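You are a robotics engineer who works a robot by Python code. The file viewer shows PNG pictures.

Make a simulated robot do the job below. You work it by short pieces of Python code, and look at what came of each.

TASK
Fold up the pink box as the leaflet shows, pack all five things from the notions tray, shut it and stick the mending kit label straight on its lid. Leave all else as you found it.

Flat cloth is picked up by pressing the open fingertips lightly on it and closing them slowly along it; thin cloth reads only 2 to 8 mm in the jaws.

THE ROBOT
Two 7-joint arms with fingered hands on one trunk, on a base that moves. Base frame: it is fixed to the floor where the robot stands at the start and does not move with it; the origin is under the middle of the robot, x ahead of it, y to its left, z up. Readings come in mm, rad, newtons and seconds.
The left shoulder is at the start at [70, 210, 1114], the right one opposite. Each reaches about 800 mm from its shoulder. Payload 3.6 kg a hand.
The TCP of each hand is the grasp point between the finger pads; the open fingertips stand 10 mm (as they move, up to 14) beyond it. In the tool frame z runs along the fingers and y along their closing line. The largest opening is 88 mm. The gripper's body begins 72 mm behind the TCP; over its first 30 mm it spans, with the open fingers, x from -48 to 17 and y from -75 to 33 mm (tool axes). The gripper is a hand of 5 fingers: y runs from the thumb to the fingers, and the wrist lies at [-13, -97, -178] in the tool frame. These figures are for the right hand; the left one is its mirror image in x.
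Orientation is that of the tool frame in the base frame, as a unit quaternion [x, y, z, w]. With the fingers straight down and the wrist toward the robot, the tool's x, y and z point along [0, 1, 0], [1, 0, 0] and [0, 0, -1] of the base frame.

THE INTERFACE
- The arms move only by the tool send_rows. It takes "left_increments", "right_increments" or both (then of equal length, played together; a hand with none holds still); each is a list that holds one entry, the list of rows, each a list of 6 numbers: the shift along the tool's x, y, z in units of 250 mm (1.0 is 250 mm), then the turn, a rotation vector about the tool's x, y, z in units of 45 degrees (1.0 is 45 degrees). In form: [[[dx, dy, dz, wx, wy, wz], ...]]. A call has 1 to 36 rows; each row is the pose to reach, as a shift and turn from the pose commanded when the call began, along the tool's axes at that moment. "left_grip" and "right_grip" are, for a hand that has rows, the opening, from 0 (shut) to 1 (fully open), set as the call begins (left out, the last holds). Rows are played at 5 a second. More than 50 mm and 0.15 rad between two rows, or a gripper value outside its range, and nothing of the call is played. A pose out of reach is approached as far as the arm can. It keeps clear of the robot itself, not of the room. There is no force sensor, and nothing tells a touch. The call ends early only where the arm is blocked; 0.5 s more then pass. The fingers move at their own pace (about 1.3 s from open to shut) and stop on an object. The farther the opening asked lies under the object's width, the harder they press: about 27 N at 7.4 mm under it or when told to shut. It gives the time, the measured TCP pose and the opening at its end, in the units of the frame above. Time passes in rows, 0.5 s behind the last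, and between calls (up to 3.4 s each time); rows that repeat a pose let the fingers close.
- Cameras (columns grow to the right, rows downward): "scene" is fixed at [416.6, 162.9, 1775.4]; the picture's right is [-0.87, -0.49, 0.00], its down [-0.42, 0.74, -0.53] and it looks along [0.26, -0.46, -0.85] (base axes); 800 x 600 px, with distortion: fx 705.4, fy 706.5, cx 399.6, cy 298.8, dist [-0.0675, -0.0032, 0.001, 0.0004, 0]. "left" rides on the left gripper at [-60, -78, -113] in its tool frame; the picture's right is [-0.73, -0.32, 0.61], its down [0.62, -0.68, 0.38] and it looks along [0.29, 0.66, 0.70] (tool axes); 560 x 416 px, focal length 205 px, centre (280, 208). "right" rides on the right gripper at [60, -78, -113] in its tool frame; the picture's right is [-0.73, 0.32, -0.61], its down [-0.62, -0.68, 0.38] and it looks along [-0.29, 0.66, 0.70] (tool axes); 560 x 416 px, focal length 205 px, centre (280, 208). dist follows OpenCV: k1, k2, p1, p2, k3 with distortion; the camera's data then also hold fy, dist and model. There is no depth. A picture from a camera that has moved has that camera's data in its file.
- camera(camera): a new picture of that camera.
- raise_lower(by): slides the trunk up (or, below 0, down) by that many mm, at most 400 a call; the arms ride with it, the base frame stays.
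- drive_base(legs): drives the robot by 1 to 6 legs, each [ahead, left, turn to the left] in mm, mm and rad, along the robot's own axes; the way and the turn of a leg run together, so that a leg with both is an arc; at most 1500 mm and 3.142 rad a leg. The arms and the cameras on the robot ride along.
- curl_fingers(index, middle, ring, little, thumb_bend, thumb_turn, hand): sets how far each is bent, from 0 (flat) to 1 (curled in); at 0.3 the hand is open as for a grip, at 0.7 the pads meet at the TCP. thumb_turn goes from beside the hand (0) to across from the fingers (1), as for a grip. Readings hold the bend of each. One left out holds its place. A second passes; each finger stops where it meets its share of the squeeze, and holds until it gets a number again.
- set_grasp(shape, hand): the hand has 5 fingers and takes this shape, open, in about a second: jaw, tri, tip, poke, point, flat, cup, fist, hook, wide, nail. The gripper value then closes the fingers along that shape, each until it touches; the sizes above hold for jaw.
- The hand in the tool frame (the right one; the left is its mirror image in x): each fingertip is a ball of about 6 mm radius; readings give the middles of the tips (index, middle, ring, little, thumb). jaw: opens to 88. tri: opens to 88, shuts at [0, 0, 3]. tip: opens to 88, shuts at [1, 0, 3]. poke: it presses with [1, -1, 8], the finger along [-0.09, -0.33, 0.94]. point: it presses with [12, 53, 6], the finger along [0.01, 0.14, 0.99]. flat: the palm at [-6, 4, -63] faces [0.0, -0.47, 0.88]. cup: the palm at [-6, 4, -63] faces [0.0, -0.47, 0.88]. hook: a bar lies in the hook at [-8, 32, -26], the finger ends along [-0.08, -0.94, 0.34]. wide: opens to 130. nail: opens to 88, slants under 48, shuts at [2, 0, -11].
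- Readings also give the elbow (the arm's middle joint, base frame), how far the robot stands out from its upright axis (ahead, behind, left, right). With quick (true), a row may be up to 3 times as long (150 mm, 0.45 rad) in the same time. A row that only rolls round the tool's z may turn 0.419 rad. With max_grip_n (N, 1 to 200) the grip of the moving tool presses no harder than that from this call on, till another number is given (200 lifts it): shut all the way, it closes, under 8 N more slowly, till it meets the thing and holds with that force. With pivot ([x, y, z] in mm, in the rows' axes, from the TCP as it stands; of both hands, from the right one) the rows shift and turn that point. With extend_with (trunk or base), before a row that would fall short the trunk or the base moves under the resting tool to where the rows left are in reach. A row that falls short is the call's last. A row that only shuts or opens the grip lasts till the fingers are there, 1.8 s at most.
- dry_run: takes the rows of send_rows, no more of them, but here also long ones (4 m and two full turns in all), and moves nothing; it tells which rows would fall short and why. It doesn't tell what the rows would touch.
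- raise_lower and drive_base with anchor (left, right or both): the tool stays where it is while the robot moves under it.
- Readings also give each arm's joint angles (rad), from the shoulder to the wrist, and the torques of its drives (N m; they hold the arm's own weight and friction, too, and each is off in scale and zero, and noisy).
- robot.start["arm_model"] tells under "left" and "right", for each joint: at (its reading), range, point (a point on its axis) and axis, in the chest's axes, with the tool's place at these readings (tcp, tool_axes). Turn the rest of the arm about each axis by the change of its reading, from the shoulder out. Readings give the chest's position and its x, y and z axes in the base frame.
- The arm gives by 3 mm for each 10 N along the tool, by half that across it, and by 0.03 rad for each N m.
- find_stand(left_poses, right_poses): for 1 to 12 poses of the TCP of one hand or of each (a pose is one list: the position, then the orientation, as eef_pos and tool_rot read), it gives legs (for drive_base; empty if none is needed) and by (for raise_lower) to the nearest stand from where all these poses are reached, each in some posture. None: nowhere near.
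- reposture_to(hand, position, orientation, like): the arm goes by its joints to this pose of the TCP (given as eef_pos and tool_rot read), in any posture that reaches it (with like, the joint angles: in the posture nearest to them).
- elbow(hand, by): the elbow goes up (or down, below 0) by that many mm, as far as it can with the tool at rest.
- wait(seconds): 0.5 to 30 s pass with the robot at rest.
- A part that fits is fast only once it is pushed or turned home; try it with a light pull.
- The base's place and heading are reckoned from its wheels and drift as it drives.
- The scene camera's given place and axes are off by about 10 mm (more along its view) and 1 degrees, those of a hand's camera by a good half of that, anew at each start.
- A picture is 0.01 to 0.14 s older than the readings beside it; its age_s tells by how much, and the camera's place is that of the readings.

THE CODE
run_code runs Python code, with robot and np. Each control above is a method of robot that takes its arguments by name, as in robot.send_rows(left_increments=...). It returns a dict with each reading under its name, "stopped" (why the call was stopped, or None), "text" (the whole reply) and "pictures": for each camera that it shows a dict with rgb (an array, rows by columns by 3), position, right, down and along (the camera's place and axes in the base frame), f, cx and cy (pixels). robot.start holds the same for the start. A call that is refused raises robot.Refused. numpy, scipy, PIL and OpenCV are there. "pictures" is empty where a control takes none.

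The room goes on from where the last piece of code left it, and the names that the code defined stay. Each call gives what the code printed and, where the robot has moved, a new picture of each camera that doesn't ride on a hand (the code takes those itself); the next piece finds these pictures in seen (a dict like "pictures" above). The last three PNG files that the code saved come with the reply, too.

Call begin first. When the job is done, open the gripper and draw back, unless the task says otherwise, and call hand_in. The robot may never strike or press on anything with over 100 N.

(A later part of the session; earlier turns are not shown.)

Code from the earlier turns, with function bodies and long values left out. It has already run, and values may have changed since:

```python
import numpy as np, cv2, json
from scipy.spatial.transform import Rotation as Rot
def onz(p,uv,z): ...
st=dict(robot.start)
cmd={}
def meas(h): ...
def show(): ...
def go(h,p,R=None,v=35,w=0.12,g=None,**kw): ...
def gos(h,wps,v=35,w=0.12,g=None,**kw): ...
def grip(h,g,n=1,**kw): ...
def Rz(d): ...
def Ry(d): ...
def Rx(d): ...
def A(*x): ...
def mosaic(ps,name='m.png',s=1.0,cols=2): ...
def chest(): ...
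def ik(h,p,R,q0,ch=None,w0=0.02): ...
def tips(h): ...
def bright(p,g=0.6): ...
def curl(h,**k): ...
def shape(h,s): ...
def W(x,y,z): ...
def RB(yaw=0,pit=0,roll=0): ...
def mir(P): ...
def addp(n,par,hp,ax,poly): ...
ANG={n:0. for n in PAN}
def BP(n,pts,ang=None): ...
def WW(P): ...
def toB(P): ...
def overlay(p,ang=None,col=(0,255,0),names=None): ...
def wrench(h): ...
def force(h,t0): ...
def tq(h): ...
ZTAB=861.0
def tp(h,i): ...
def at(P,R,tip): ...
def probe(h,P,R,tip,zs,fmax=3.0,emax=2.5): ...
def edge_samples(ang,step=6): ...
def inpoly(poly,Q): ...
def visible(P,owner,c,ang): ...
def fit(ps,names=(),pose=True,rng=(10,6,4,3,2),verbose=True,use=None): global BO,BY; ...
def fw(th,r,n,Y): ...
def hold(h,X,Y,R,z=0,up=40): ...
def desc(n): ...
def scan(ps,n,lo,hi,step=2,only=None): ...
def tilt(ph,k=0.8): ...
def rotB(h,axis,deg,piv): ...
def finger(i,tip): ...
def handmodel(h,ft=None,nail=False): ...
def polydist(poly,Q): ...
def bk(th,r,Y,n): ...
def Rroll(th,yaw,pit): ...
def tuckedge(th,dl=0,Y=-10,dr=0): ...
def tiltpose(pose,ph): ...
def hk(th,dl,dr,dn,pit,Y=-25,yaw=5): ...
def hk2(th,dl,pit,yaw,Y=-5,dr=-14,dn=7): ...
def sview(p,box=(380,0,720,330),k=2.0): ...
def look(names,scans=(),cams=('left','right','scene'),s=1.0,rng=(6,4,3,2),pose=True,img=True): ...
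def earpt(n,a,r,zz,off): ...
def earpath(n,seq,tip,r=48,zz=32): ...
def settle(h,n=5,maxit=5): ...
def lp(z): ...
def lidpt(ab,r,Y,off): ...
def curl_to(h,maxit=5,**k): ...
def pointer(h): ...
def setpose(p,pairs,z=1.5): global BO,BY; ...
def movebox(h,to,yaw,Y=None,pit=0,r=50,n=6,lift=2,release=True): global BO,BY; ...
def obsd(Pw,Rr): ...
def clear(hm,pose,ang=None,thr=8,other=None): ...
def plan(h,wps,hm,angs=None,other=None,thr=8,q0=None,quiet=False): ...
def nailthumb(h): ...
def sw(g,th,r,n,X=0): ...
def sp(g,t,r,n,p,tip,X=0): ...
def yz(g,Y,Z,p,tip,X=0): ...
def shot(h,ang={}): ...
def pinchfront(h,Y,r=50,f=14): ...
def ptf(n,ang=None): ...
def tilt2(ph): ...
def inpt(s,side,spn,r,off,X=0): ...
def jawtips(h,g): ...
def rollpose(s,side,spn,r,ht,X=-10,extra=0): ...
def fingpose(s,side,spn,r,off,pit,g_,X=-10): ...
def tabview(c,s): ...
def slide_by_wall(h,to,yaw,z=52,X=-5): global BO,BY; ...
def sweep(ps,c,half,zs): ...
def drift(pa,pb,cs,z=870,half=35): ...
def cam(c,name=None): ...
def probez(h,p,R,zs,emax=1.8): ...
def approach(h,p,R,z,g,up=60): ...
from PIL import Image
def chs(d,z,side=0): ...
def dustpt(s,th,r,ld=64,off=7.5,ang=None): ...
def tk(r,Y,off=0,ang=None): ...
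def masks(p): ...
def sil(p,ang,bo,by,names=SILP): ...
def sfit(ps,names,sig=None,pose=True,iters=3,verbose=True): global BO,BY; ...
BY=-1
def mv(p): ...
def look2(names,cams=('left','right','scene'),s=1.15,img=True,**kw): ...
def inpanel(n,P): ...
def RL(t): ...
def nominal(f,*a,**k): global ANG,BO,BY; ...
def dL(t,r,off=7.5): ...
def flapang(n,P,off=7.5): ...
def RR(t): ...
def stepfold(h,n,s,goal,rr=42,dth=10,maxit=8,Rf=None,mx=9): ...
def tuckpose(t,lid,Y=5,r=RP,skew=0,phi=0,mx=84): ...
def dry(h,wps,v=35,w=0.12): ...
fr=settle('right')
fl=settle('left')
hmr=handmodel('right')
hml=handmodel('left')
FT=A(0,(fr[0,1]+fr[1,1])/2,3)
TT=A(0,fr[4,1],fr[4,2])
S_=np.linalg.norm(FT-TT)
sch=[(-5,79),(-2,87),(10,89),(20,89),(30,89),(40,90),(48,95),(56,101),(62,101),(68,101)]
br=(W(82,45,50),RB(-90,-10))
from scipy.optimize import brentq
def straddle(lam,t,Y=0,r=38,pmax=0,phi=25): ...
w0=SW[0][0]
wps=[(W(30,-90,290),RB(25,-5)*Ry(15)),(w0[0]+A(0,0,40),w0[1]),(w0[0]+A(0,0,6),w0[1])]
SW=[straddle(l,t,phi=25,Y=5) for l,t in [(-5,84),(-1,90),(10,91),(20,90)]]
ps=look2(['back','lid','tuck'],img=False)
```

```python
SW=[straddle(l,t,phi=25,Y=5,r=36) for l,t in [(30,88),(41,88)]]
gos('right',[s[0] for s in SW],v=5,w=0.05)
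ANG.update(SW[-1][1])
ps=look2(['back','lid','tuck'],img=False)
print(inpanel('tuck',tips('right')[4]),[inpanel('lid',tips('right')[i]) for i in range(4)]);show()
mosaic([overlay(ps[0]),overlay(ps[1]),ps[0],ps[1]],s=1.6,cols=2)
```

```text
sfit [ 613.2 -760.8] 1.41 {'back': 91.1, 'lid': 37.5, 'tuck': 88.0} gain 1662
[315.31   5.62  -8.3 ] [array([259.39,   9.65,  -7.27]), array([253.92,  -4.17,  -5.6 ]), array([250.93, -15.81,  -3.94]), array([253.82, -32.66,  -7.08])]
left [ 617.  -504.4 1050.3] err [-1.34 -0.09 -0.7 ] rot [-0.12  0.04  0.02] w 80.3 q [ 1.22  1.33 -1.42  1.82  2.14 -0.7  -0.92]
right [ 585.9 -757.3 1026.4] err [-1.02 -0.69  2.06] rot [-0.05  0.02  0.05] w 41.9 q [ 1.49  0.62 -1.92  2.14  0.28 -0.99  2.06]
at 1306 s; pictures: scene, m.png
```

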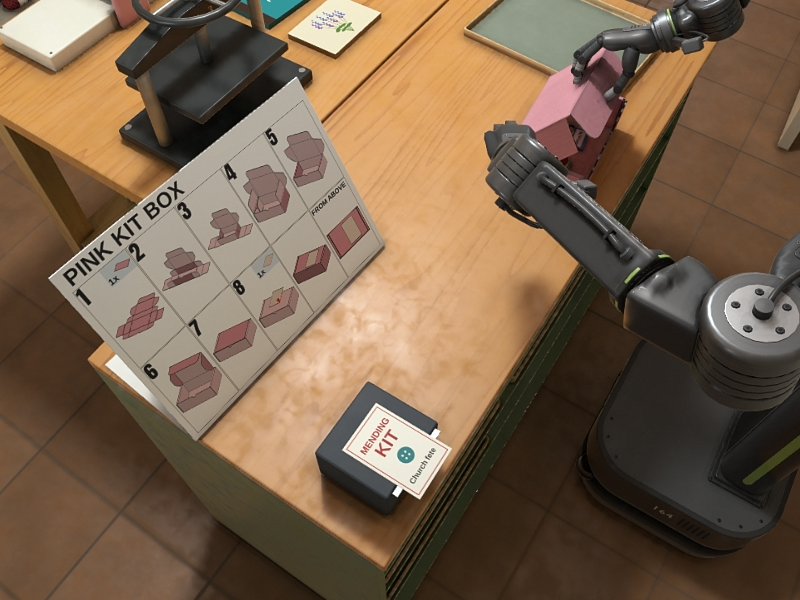

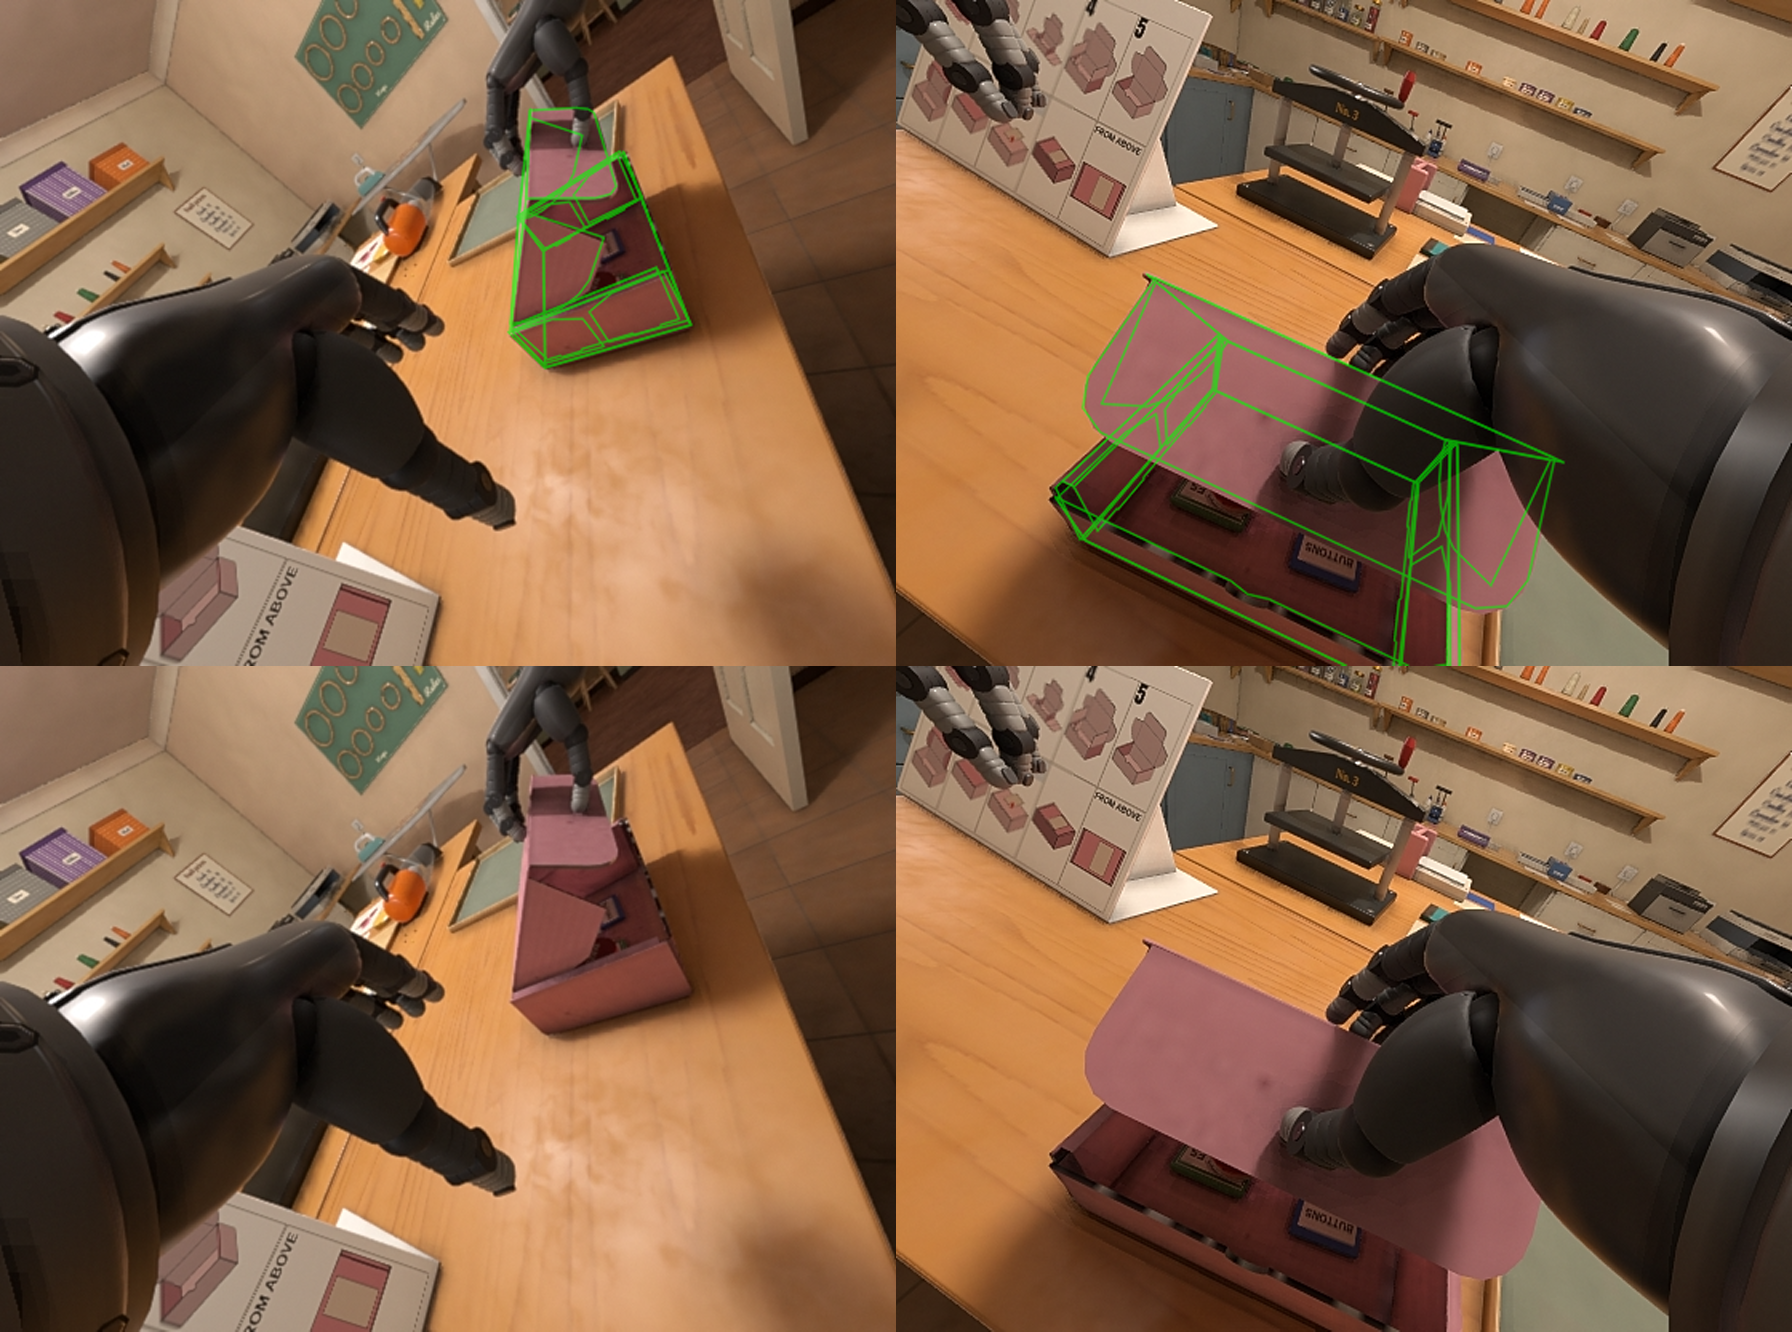

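```python
Rbr=RB(-87,-10)
wps=[(W(100,220,140),RB(-80,-10)),(W(105,35,110),Rbr),(W(95,35,48),Rbr),(W(84,35,48),Rbr)]
assert plan('left',wps,hml,thr=12,other=(hmr,cmd['right']))
gos('left',wps[:3],v=22,w=0.08);go('left',*wps[3],v=4)
ps=look2(['back','lid','tuck'],img=False);show()
print(toB(tips('left')))
mosaic([overlay(ps[0]),overlay(ps[1]),sview(ps[2],k=1.26)],s=1.15,cols=3)
```

```text
0 [100. 220. 140.] q [ 1.2  0.8 -1.3  1.2  2.1 -1.1 -1.2] e0 m0.33 {}
1 [105.  35. 110.] q [ 1.2  0.4 -1.3  1.   1.9 -1.  -1.1] e0 m0.42 {}
2 [95. 35. 48.] q [ 1.   0.4 -1.2  0.9  1.9 -1.  -1.2] e0 m0.45 {}
3 [84. 35. 48.] q [ 1.   0.4 -1.2  1.   1.8 -0.9 -1.2] e0 m0.47 {'thT-back': 4, 'th-back': 3, 'idx-back': 4, 'idxT-back': 4, 'thT-lid': 12, 'idx-lid': 5, 'th-lid': 3, 'thB-lid': 10, 'idxT-lid': 6, 'th-dustL': 11}
sfit [ 613.8 -759.1] 1.96 {'back': 91.9, 'lid': 37.4, 'tuck': 86.5} gain 999
left [ 695.1 -723.8  908. ] err [-1.23 -0.03 -1.  ] rot [ 0.12  0.27 -0.06] w 80.3 q [ 1.13  0.42 -1.47  0.99  2.08 -0.84 -1.24]
right [ 585.4 -757.4 1025.9] err [-1.52 -0.79  1.56] rot [ 0.01  0.13 -0.01] w 42.2 q [ 1.49  0.62 -1.92  2.14  0.28 -0.99  2.06]
[[ 79.4  -12.83  50.8 ]
 [ 93.91 -12.72  51.43]
 [108.08 -11.49  54.41]
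 [120.28  -7.19  69.73]
 [ 80.97  77.51  37.13]]
at 1311 s; pictures: scene, m.png
```

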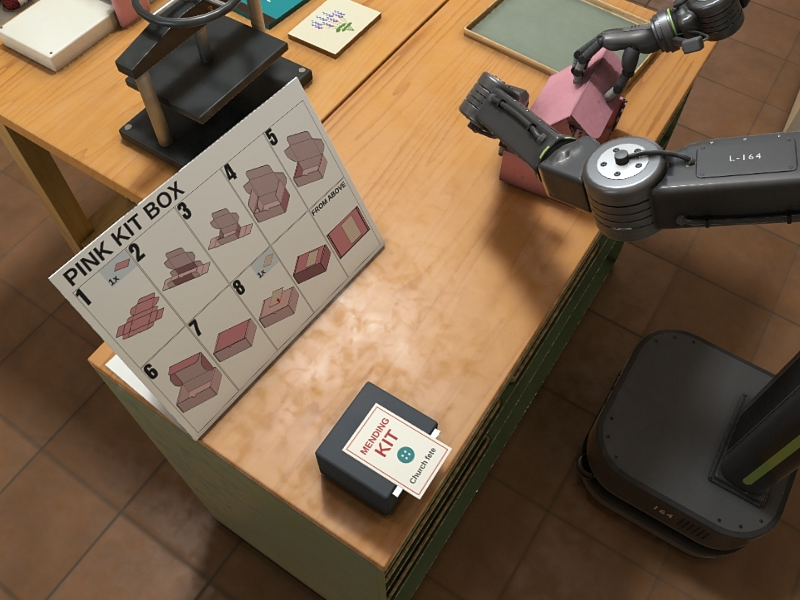

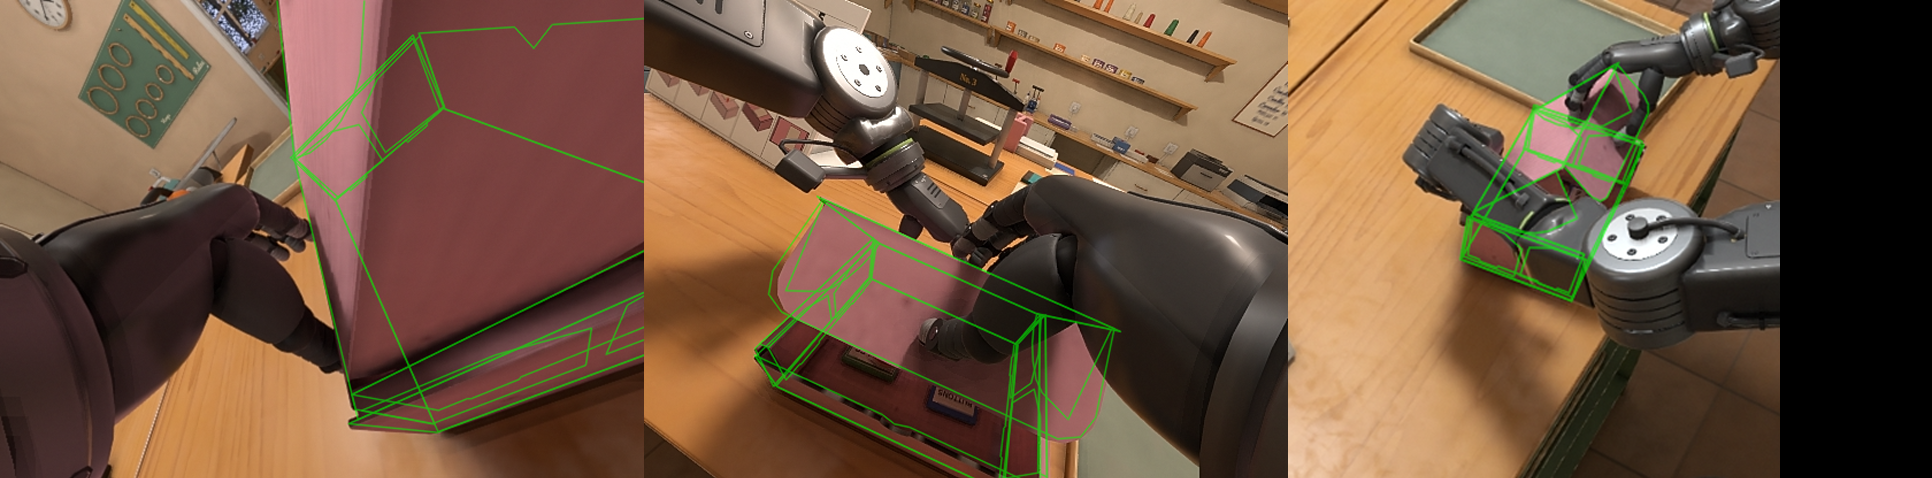

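```python
go('left',cmd['left'][0]+Rz(BY).apply([-2,0,0]),v=3)
ps=look2(['back','front','lid','tuck'],cams=('right','scene'),img=False)
ANG['back']=90
SW=[straddle(l,t,phi=25,Y=5,r=36) for l,t in [(48,94),(57,102)]]
gos('right',[s[0] for s in SW],v=4,w=0.04)
ANG.update(SW[-1][1])
ps=look2(['back','front','lid','tuck'],cams=('right','scene'),img=False)
fit(ps[:1],['front','lid','tuck'],rng=(3,2,2),pose=False)
def edgegap():
    e=BP('tuck',[(336,0,-1.5)],ANG)[0];f=BP('front',[(-139,50,1.5)],ANG)[0];c=BP('lid',[(139.5,0)],ANG)[0]
    print('edge',e.round(1),'wall top',f.round(1),'radial gap %.1f'%(np.linalg.norm((f-c)[[0,2]])-np.linalg.norm((e-c)[[0,2]])))
edgegap()
print(inpanel('tuck',tips('right')[4]));show()
mosaic([overlay(ps[0]),bright(ps[0]) if False else ps[0],sview(ps[1],k=1.26)],s=1.6,cols=2)
```

```text
sfit [ 613.7 -761.3] 1.81 {'back': 92.0, 'front': 88.2, 'lid': 36.8, 'tuck': 89.5} gain 857
sfit [ 616.4 -761.1] 1.95 {'back': 91.5, 'front': 89.5, 'lid': 53.4, 'tuck': 96.7} gain 1879
fit BO [ 616.41 -761.14] BY 1.95 {'front': 88.9, 'lid': 53.5, 'tuck': 96.1} n [11] med 0.01
edge [-73.6   0.   93.8] wall top [-69.1  50.   71.2] radial gap -6.2
[315.61   5.72  -5.77]
left [ 693.2 -723.5  907.3] err [-1.13  0.34 -1.7 ] rot [ 0.12  0.27 -0.06] w 80.3 q [ 1.12  0.43 -1.47  1.    2.07 -0.84 -1.24]
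right [ 571.6 -758.3  991. ] err [-0.54  0.08  1.53] rot [-0.12  0.05  0.1 ] w 41.8 q [ 1.24  0.63 -1.98  2.15 -0.37 -1.14  2.18]
at 1315 s; pictures: scene, m.png
```

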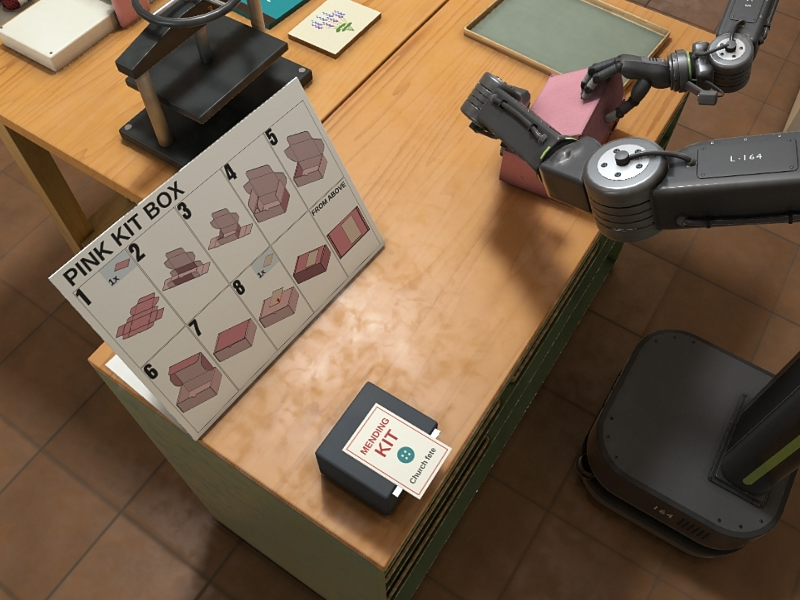

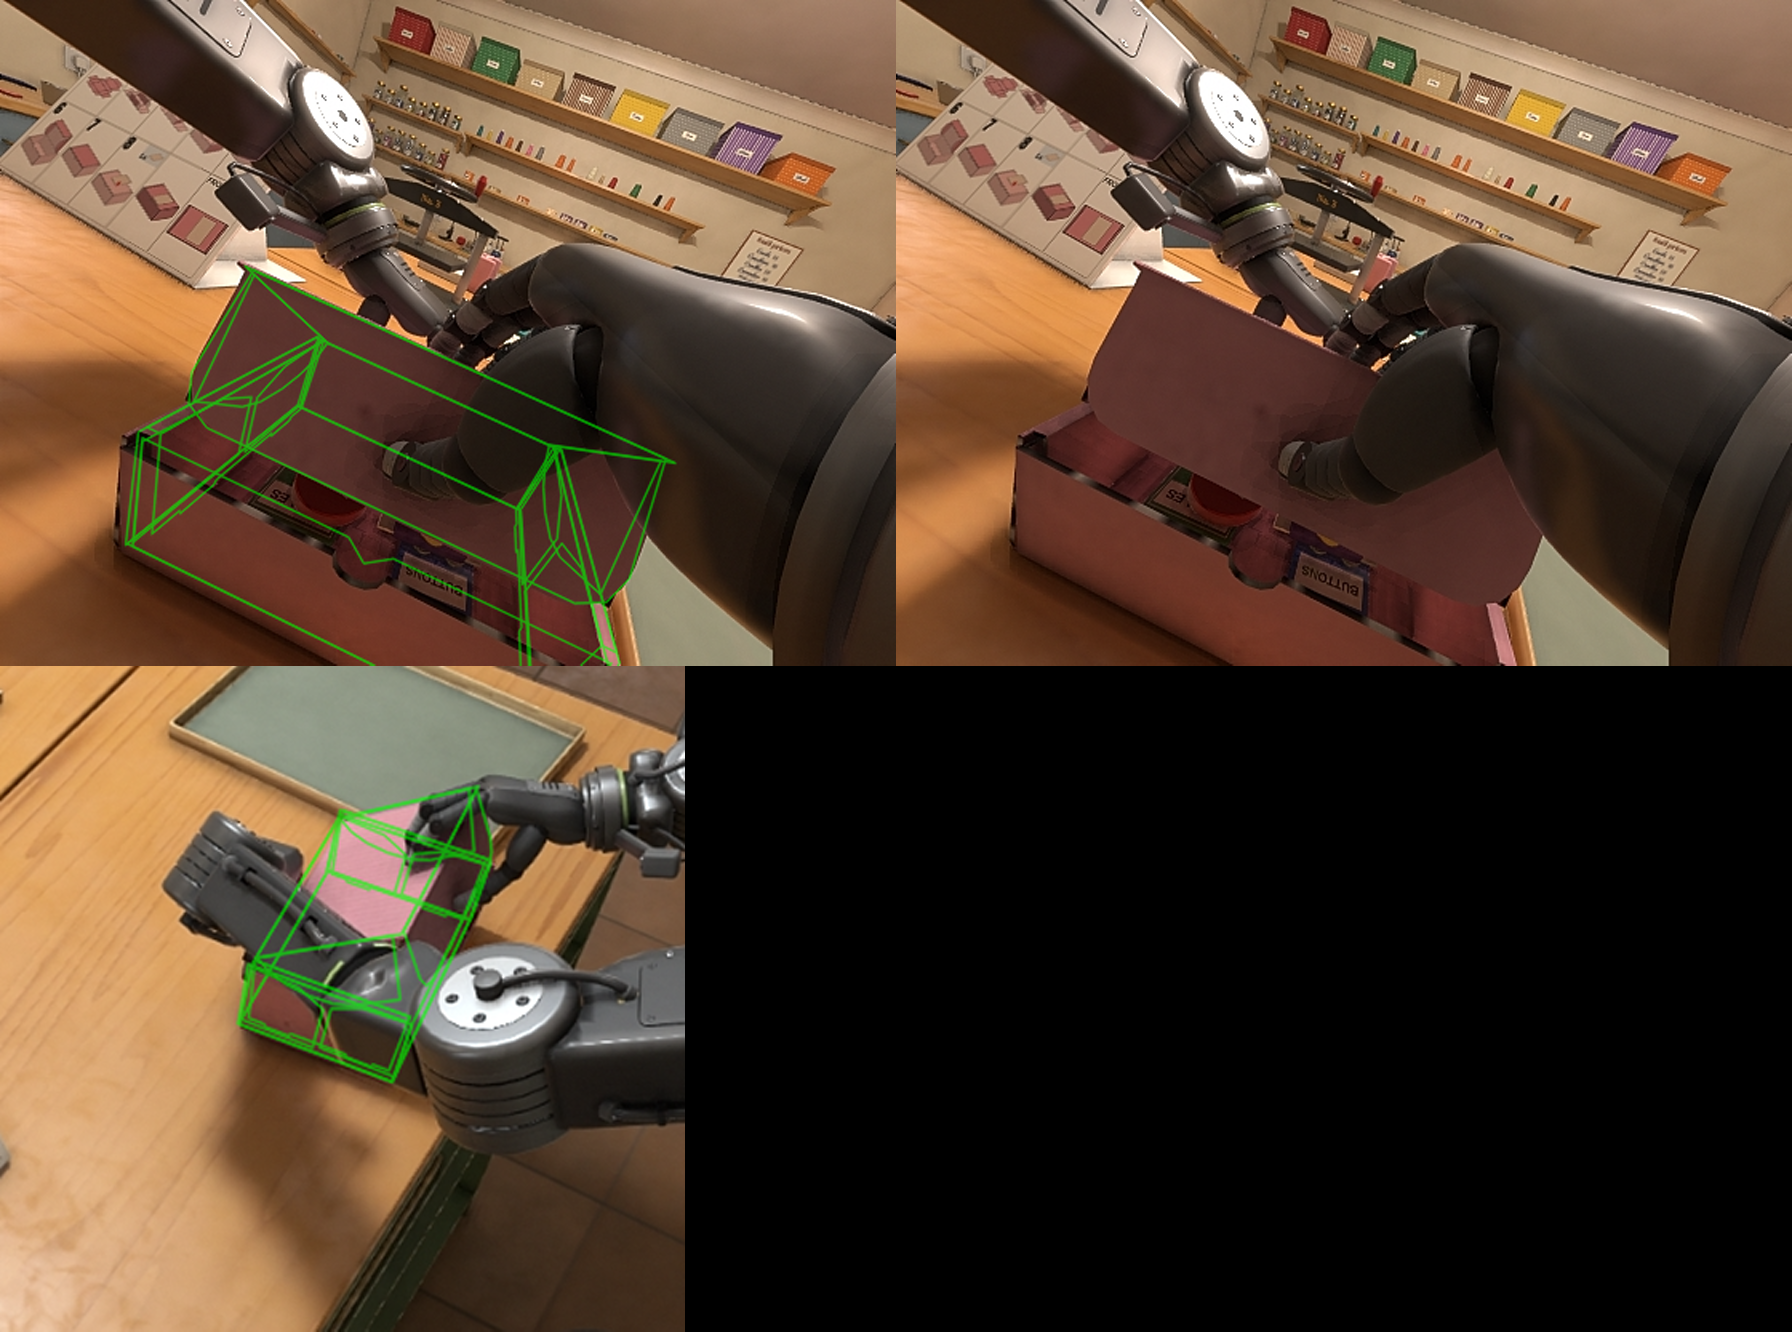

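```python
p=ps[0]
crop_=cv2.resize(p['rgb'][230:416,50:420],None,fx=5,fy=5,interpolation=cv2.INTER_CUBIC)
Image.fromarray(np.clip(crop_*1.6,0,255).astype(np.uint8)).save('c.png')
for uv in [(76,280),(200,335),(300,381)]: print(toB(onz(p,uv,ZTAB+71)))
print(toB(onz(p,(75,344),ZTAB)))
d=Rz(BY).apply([1,0,0])
go('right',cmd['right'][0]+d*4+A(0,0,-6),v=3)
ANG.update(front=83,tuck=101,lid=56)
ps=look2(['back','lid','tuck'],cams=('right','scene'),img=False)
edgegap();print(inpanel('tuck',tips('right')[4]),toB(tips('right')[4]));show()
mosaic([overlay(ps[0]),ps[0]],s=1.6,cols=2)
```

```text
[-77.92 105.29  71.  ]
[-75.18  19.89  71.  ]
[-73.91 -48.95  71.  ]
[-72.15 107.9    0.  ]
sfit [ 621.2 -761.5] 1.92 {'back': 92.1, 'lid': 55.6, 'tuck': 98.5} gain 942
edge [-73.   0.  86.] wall top [-76.3  50.   70.9] radial gap 2.6
[315.95   3.85  -7.3 ] [-70.17   3.85 106.68]
left [ 693.2 -723.6  907.3] err [-1.13  0.24 -1.7 ] rot [-0.01  0.39  0.04] w 79.8 q [ 1.12  0.42 -1.47  1.    2.08 -0.84 -1.24]
right [ 573.9 -759.2  984.5] err [-2.23 -0.96  1.03] rot [-0.12  0.05  0.1 ] w 42.5 q [ 1.24  0.61 -1.99  2.12 -0.38 -1.13  2.2 ]
at 1316 s; pictures: scene, c.png, m.png
```

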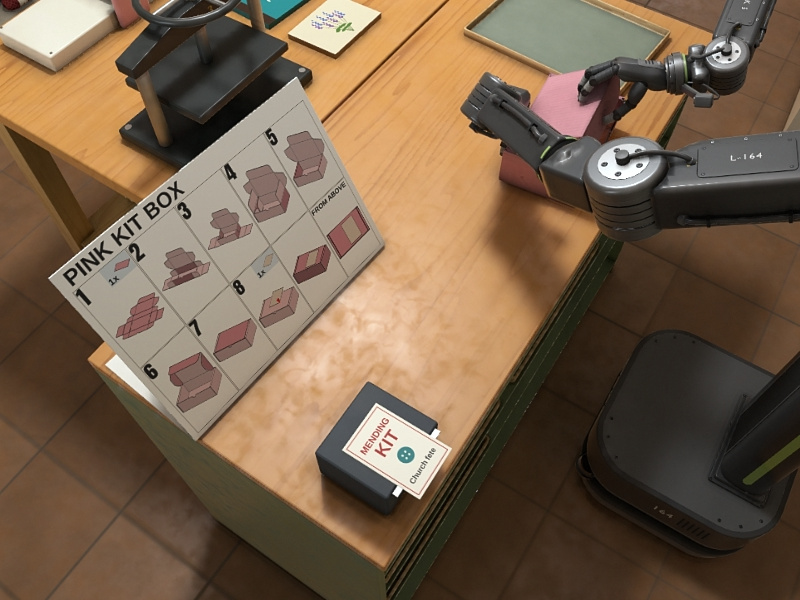

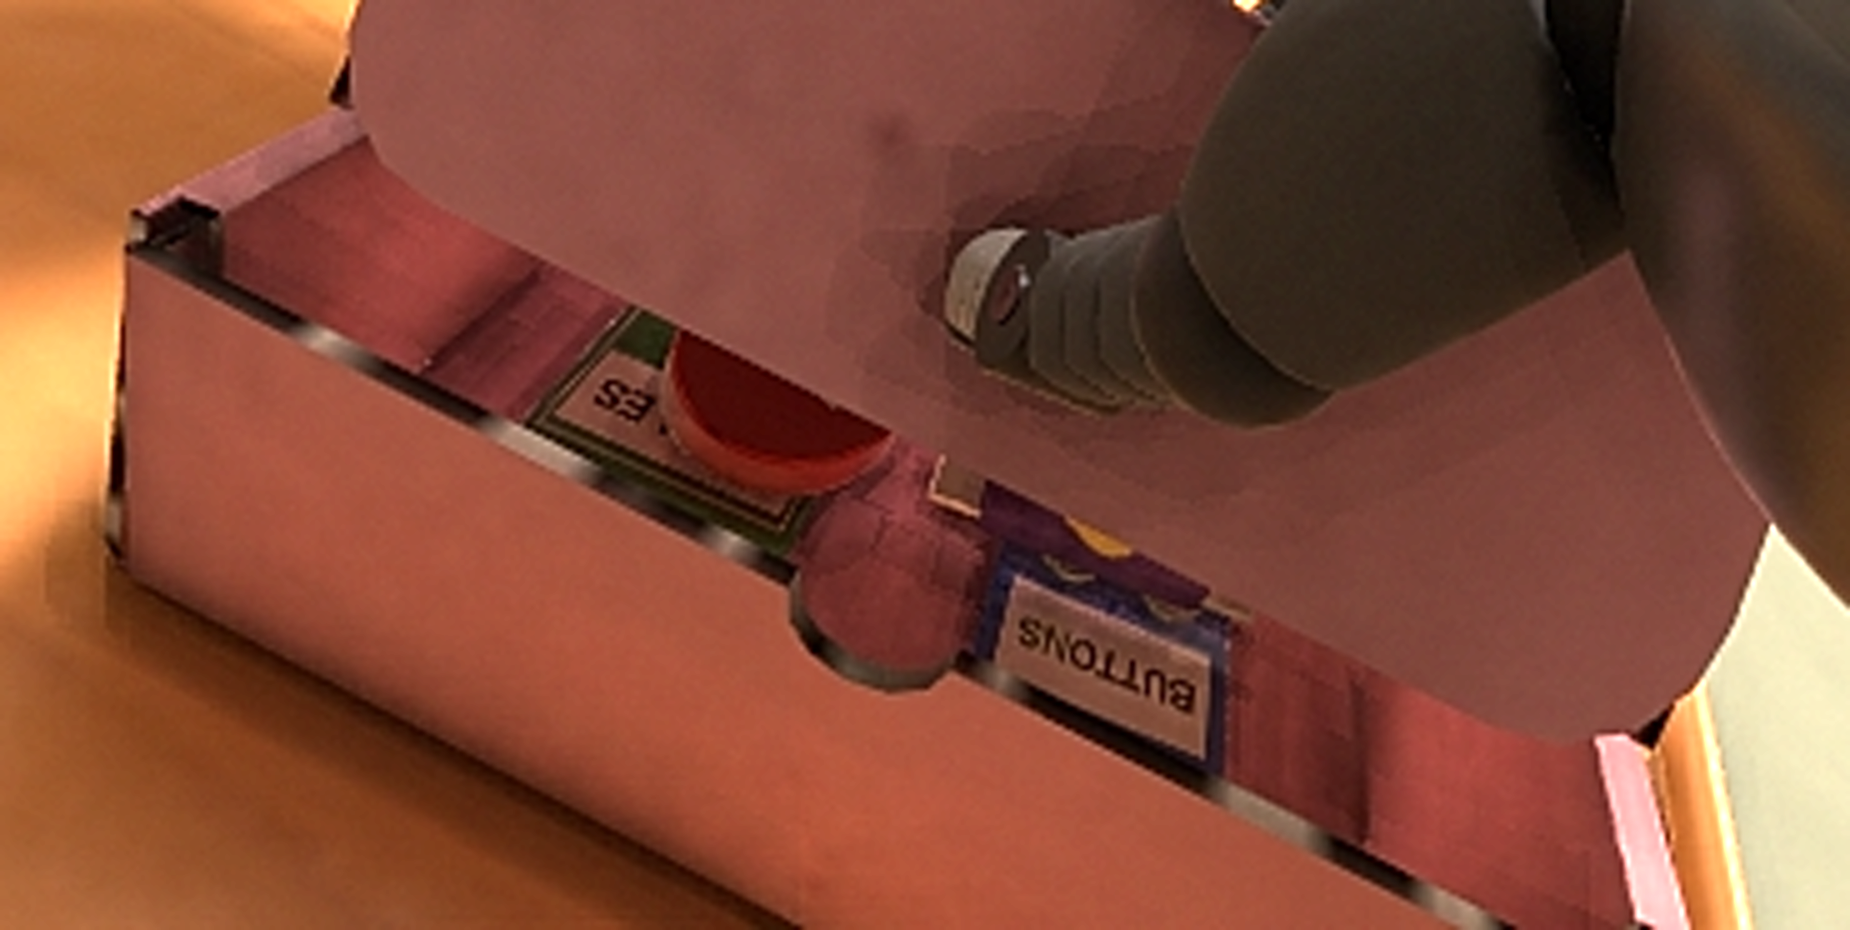

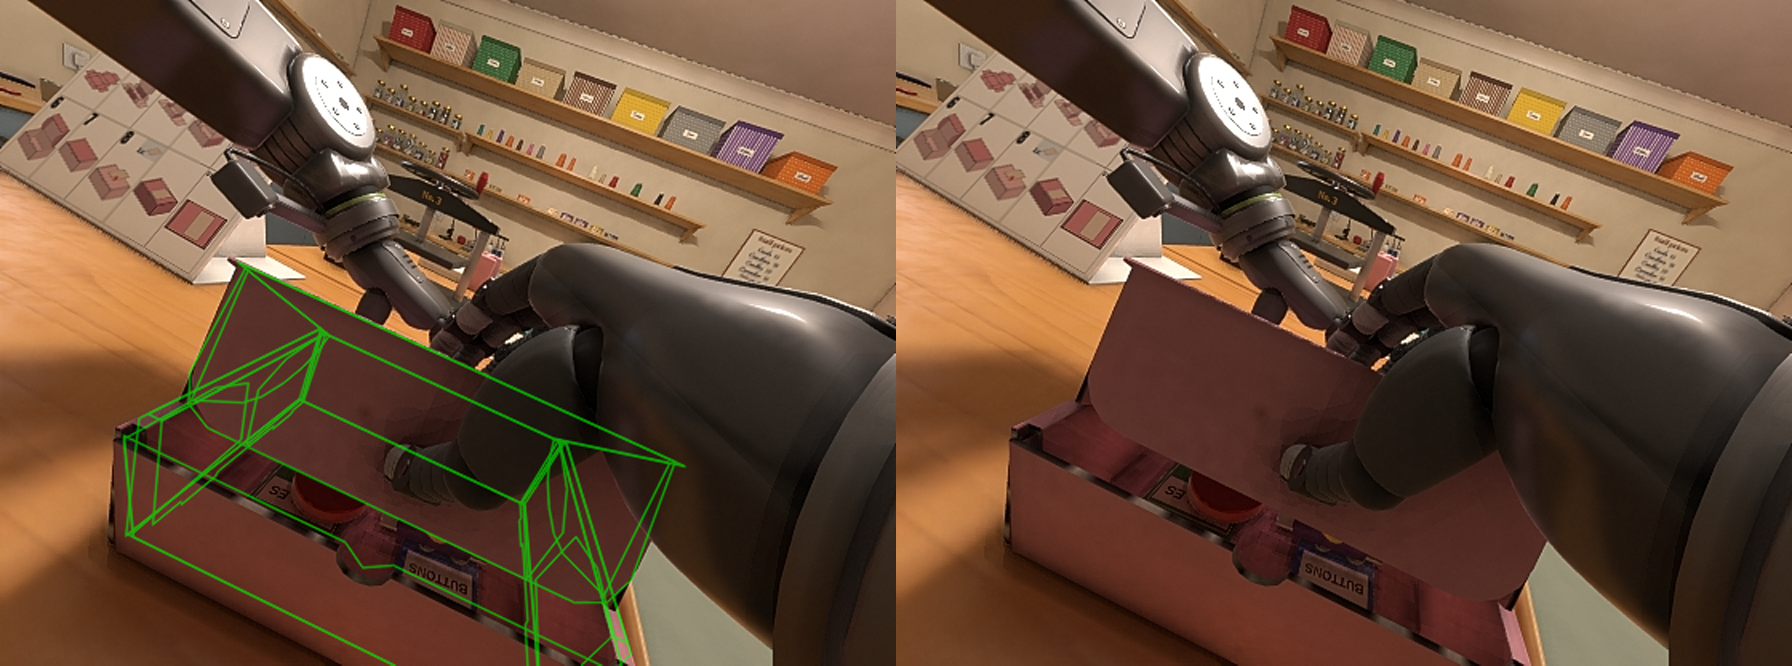

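```python
BO=np.array([614.5,-761.]);BY=2.5;ANG.update(back=88.5,front=85.5,lid=58.5,tuck=101)
def swing(pose,deg,rot=True):
    c=WW(BP('lid',[(139.5,0)],ANG)[0]);Q=Rot.from_rotvec(np.radians(deg)*Rz(BY).apply([0,-1,0]))
    return (c+Q.apply(pose[0]-c),Q*pose[1] if rot else pose[1])
w0=(cmd['right'][0]+d*2,cmd['right'][1])
wps=[w0,swing(w0,4.5),swing(w0,9)]
print(plan('right',wps,hmr,angs=[{'lid':58.5+k} for k in (0,4.5,9)],thr=10))
gos('right',wps[:2],v=3,w=0.03);p1=cam('right')
go('right',*wps[2],v=3,w=0.03);p2=cam('right');show()
mosaic([np.clip(q['rgb'][140:416,40:440]*1.5,0,255).astype(np.uint8) for q in (p1,p2)],s=2.4,cols=2)
```

```text
0 [-36.   4. 122.] q [ 0.8  0.7 -1.5  2.1 -0.4 -1.   1.8] e0 m0.41 {'ringT-lid': -3, 'lit-lid': 8, 'midT-lid': -2, 'mid-lid': 10, 'litT-lid': 0, 'ring-lid': 9, 'idxT-lid': 0, 'thT-tuck': -6}
1 [-40.   4. 114.] q [ 0.6  0.7 -1.3  2.1 -0.5 -0.9  1.7] e0 m0.44 {'ringT-lid': -3, 'lit-lid': 8, 'midT-lid': -2, 'mid-lid': 10, 'litT-lid': 0, 'ring-lid': 9, 'idxT-lid': 0, 'thT-tuck': -6}
2 [-43.   4. 105.] q [ 0.5  0.6 -1.3  2.  -0.7 -0.8  1.8] e0 m0.48 {'ringT-lid': -3, 'lit-lid': 8, 'midT-lid': -2, 'mid-lid': 10, 'litT-lid': 0, 'ring-lid': 9, 'idxT-lid': 0, 'thT-tuck': -6}
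True
left [ 693.4 -723.7  907.2] err [-0.93  0.14 -1.8 ] rot [-0.01  0.38 -0.07] w 75.8 q [ 1.12  0.42 -1.47  1.    2.08 -0.84 -1.25]
right [ 570.1 -759.   966.9] err [-1.41 -0.54  0.84] rot [-0.01 -0.11  0.18] w 42.0 q [ 1.11  0.6  -2.02  2.04 -0.67 -1.18  2.26]
at 1319 s; pictures: scene, m.png
```

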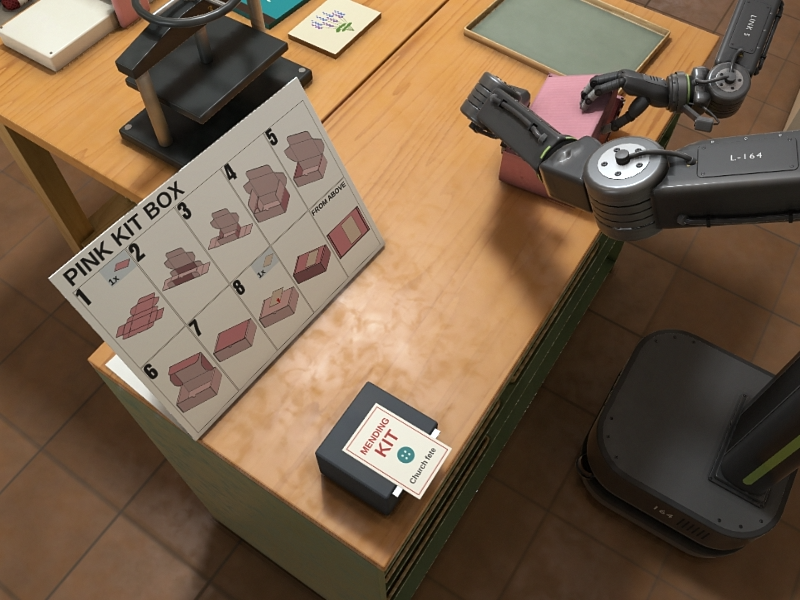

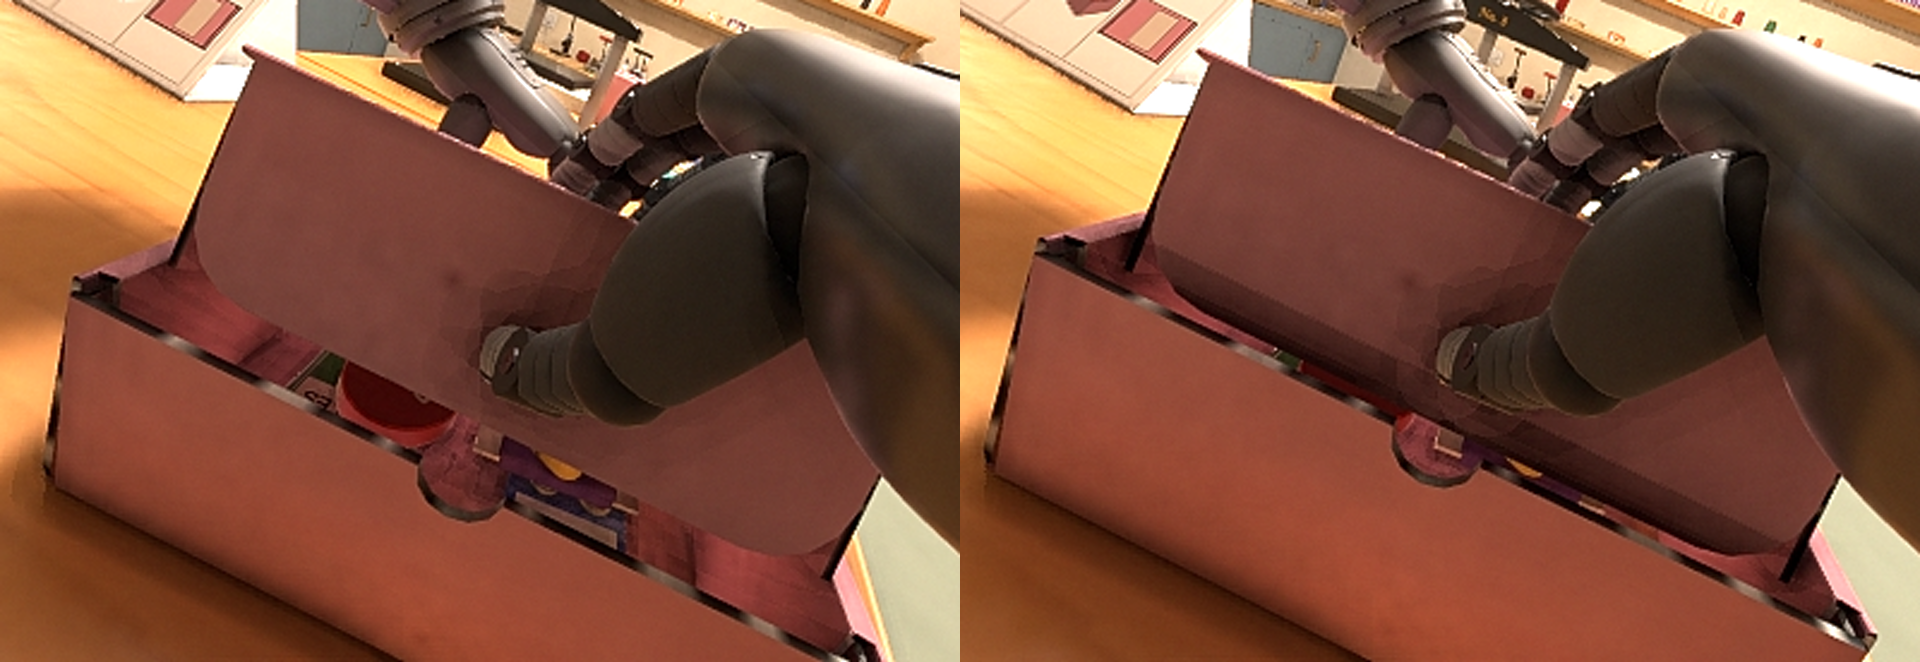

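```python
go('right',*swing(cmd['right'],2.5),v=3,w=0.03)
print(toB(tips('right')))
def rotabout(pose,P,deg):
    Q=Rot.from_rotvec(np.radians(deg)*Rz(BY).apply([0,1,0]));return (P+Q.apply(pose[0]-P),Q*pose[1])
Pf=cmd['right'][0]+cmd['right'][1].apply(fr[1])
w0=cmd['right']
wps=[swing(rotabout(w0,Pf,10),0.7),swing(rotabout(w0,Pf,20),1.5),swing(rotabout(w0,Pf,28),3)]
print(plan('right',wps,hmr,angs=[{'lid':71+k,'tuck':97} for k in (0,1,3)],thr=10))
gos('right',wps,v=4,w=0.04);show();print(toB(tips('right')))
ANG.update(lid=72,tuck=95)
p1=cam('right');p2=cam('left')
mosaic([np.clip(q['rgb']*1.4,0,255).astype(np.uint8) for q in (p1,p2)],s=1.7,cols=2)
```

```text
[[-25.57   9.53 116.62]
 [-21.15  -3.35 113.15]
 [-18.75 -16.6  110.59]
 [-20.61 -32.79 114.23]
 [-66.1    5.15  79.82]]
0 [-47.   4. 103.] q [ 0.7  0.7 -1.5  2.1 -0.5 -0.9  1.8] e0 m0.44 {'ringT-lid': -3, 'lit-lid': 10, 'midT-lid': -1, 'litT-lid': 0, 'idxT-lid': 2, 'thT-tuck': -2}
1 [-48.   4. 106.] q [ 0.7  0.7 -1.4  2.1 -0.2 -1.   1.6] e0 m0.40 {'litT-lid': 1, 'ringT-lid': -3, 'idxT-lid': 3, 'midT-lid': -1, 'thT-tuck': 4}
2 [-50.   4. 107.] q [ 0.7  0.7 -1.3  2.1 -0.  -1.   1.6] e0 m0.40 {'litT-lid': 1, 'ringT-lid': -2, 'idxT-lid': 4, 'midT-lid': 0, 'thT-tuck': 7}
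True
left [ 693.4 -723.5  907.1] err [-0.93  0.34 -1.9 ] rot [-0.01  0.29  0.17] w 79.4 q [ 1.12  0.43 -1.47  1.    2.07 -0.84 -1.24]
right [ 564.4 -758.2  969.8] err [-0.3   0.56  2.27] rot [-0.   -0.24  0.16] w 42.1 q [ 1.25  0.63 -1.92  2.12 -0.07 -1.03  2.09]
[[-24.27  10.34 115.65]
 [-21.68  -2.56 110.72]
 [-21.93 -16.37 107.79]
 [-20.72 -31.99 111.61]
 [-75.92   6.23  98.1 ]]
at 1323 s; pictures: scene, m.png
```

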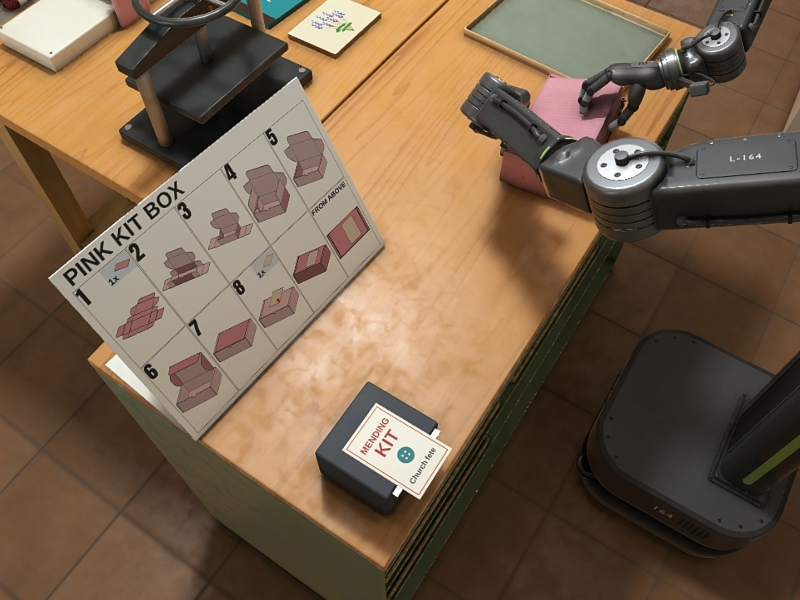

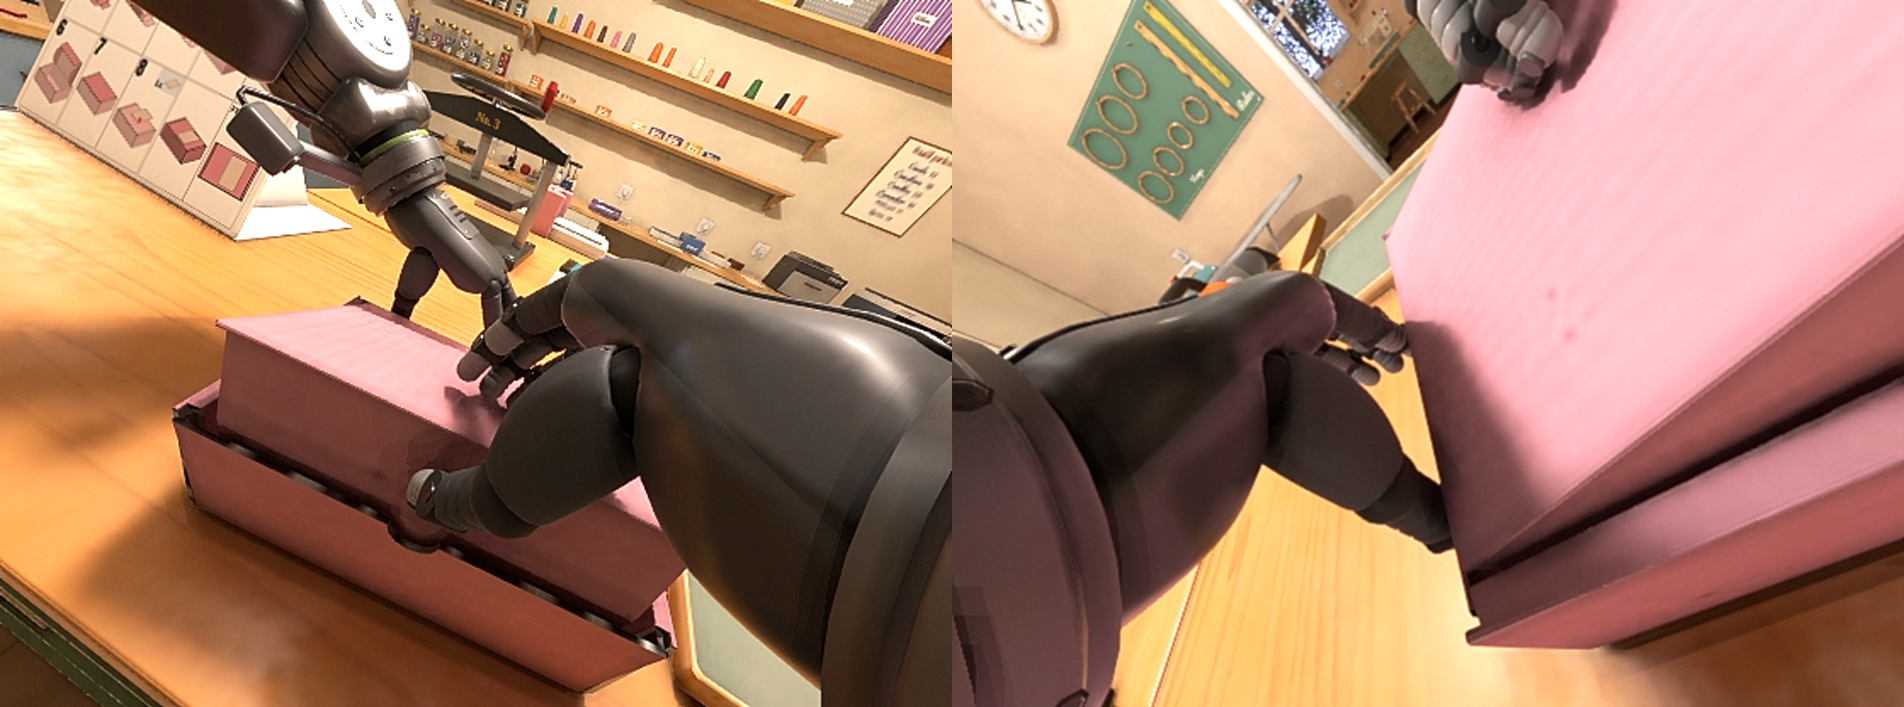

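```python
curl('right',thumb_bend=0.28);print(toB(tips('right')))
p0,R0=cmd['right'];t0=tq('right')
z0=toB(tips('right'))[2,2]
for dz,dx in ((10,-3),(20,-5),(27,-6),(31,-6)):
    go('right',p0+d*dx+A(0,0,-dz),R0,v=3)
    print(dz,meas('right')[0]-cmd['right'][0],force('right',t0),toB(tips('right'))[:4,2])
p1=cam('right');p2=cam('left')
mosaic([np.clip(q['rgb']*1.2,0,255).astype(np.uint8) for q in (p1,p2)],s=1.7,cols=2)
```

```text
[[-24.37  10.48 115.75]
 [-21.77  -2.41 110.82]
 [-22.07 -15.33 106.82]
 [-20.77 -31.85 111.73]
 [-97.95   2.04  90.87]]
10 [0.89 0.36 1.07] [ 0.44 -0.1   0.01] [104.5   99.54  95.51 100.39]
20 [-0.61  0.33  1.37] [ 1.59  1.27 -0.76] [94.8  89.84 84.88 90.69]
27 [-1.01 -1.04  1.27] [ 0.35 -1.22  0.1 ] [87.7  82.74 77.78 83.59]
31 [-2.11 -1.14  3.37] [ 1.32 -0.39  0.16] [85.8  80.84 75.88 81.69]
at 1328 s; pictures: scene, m.png
```

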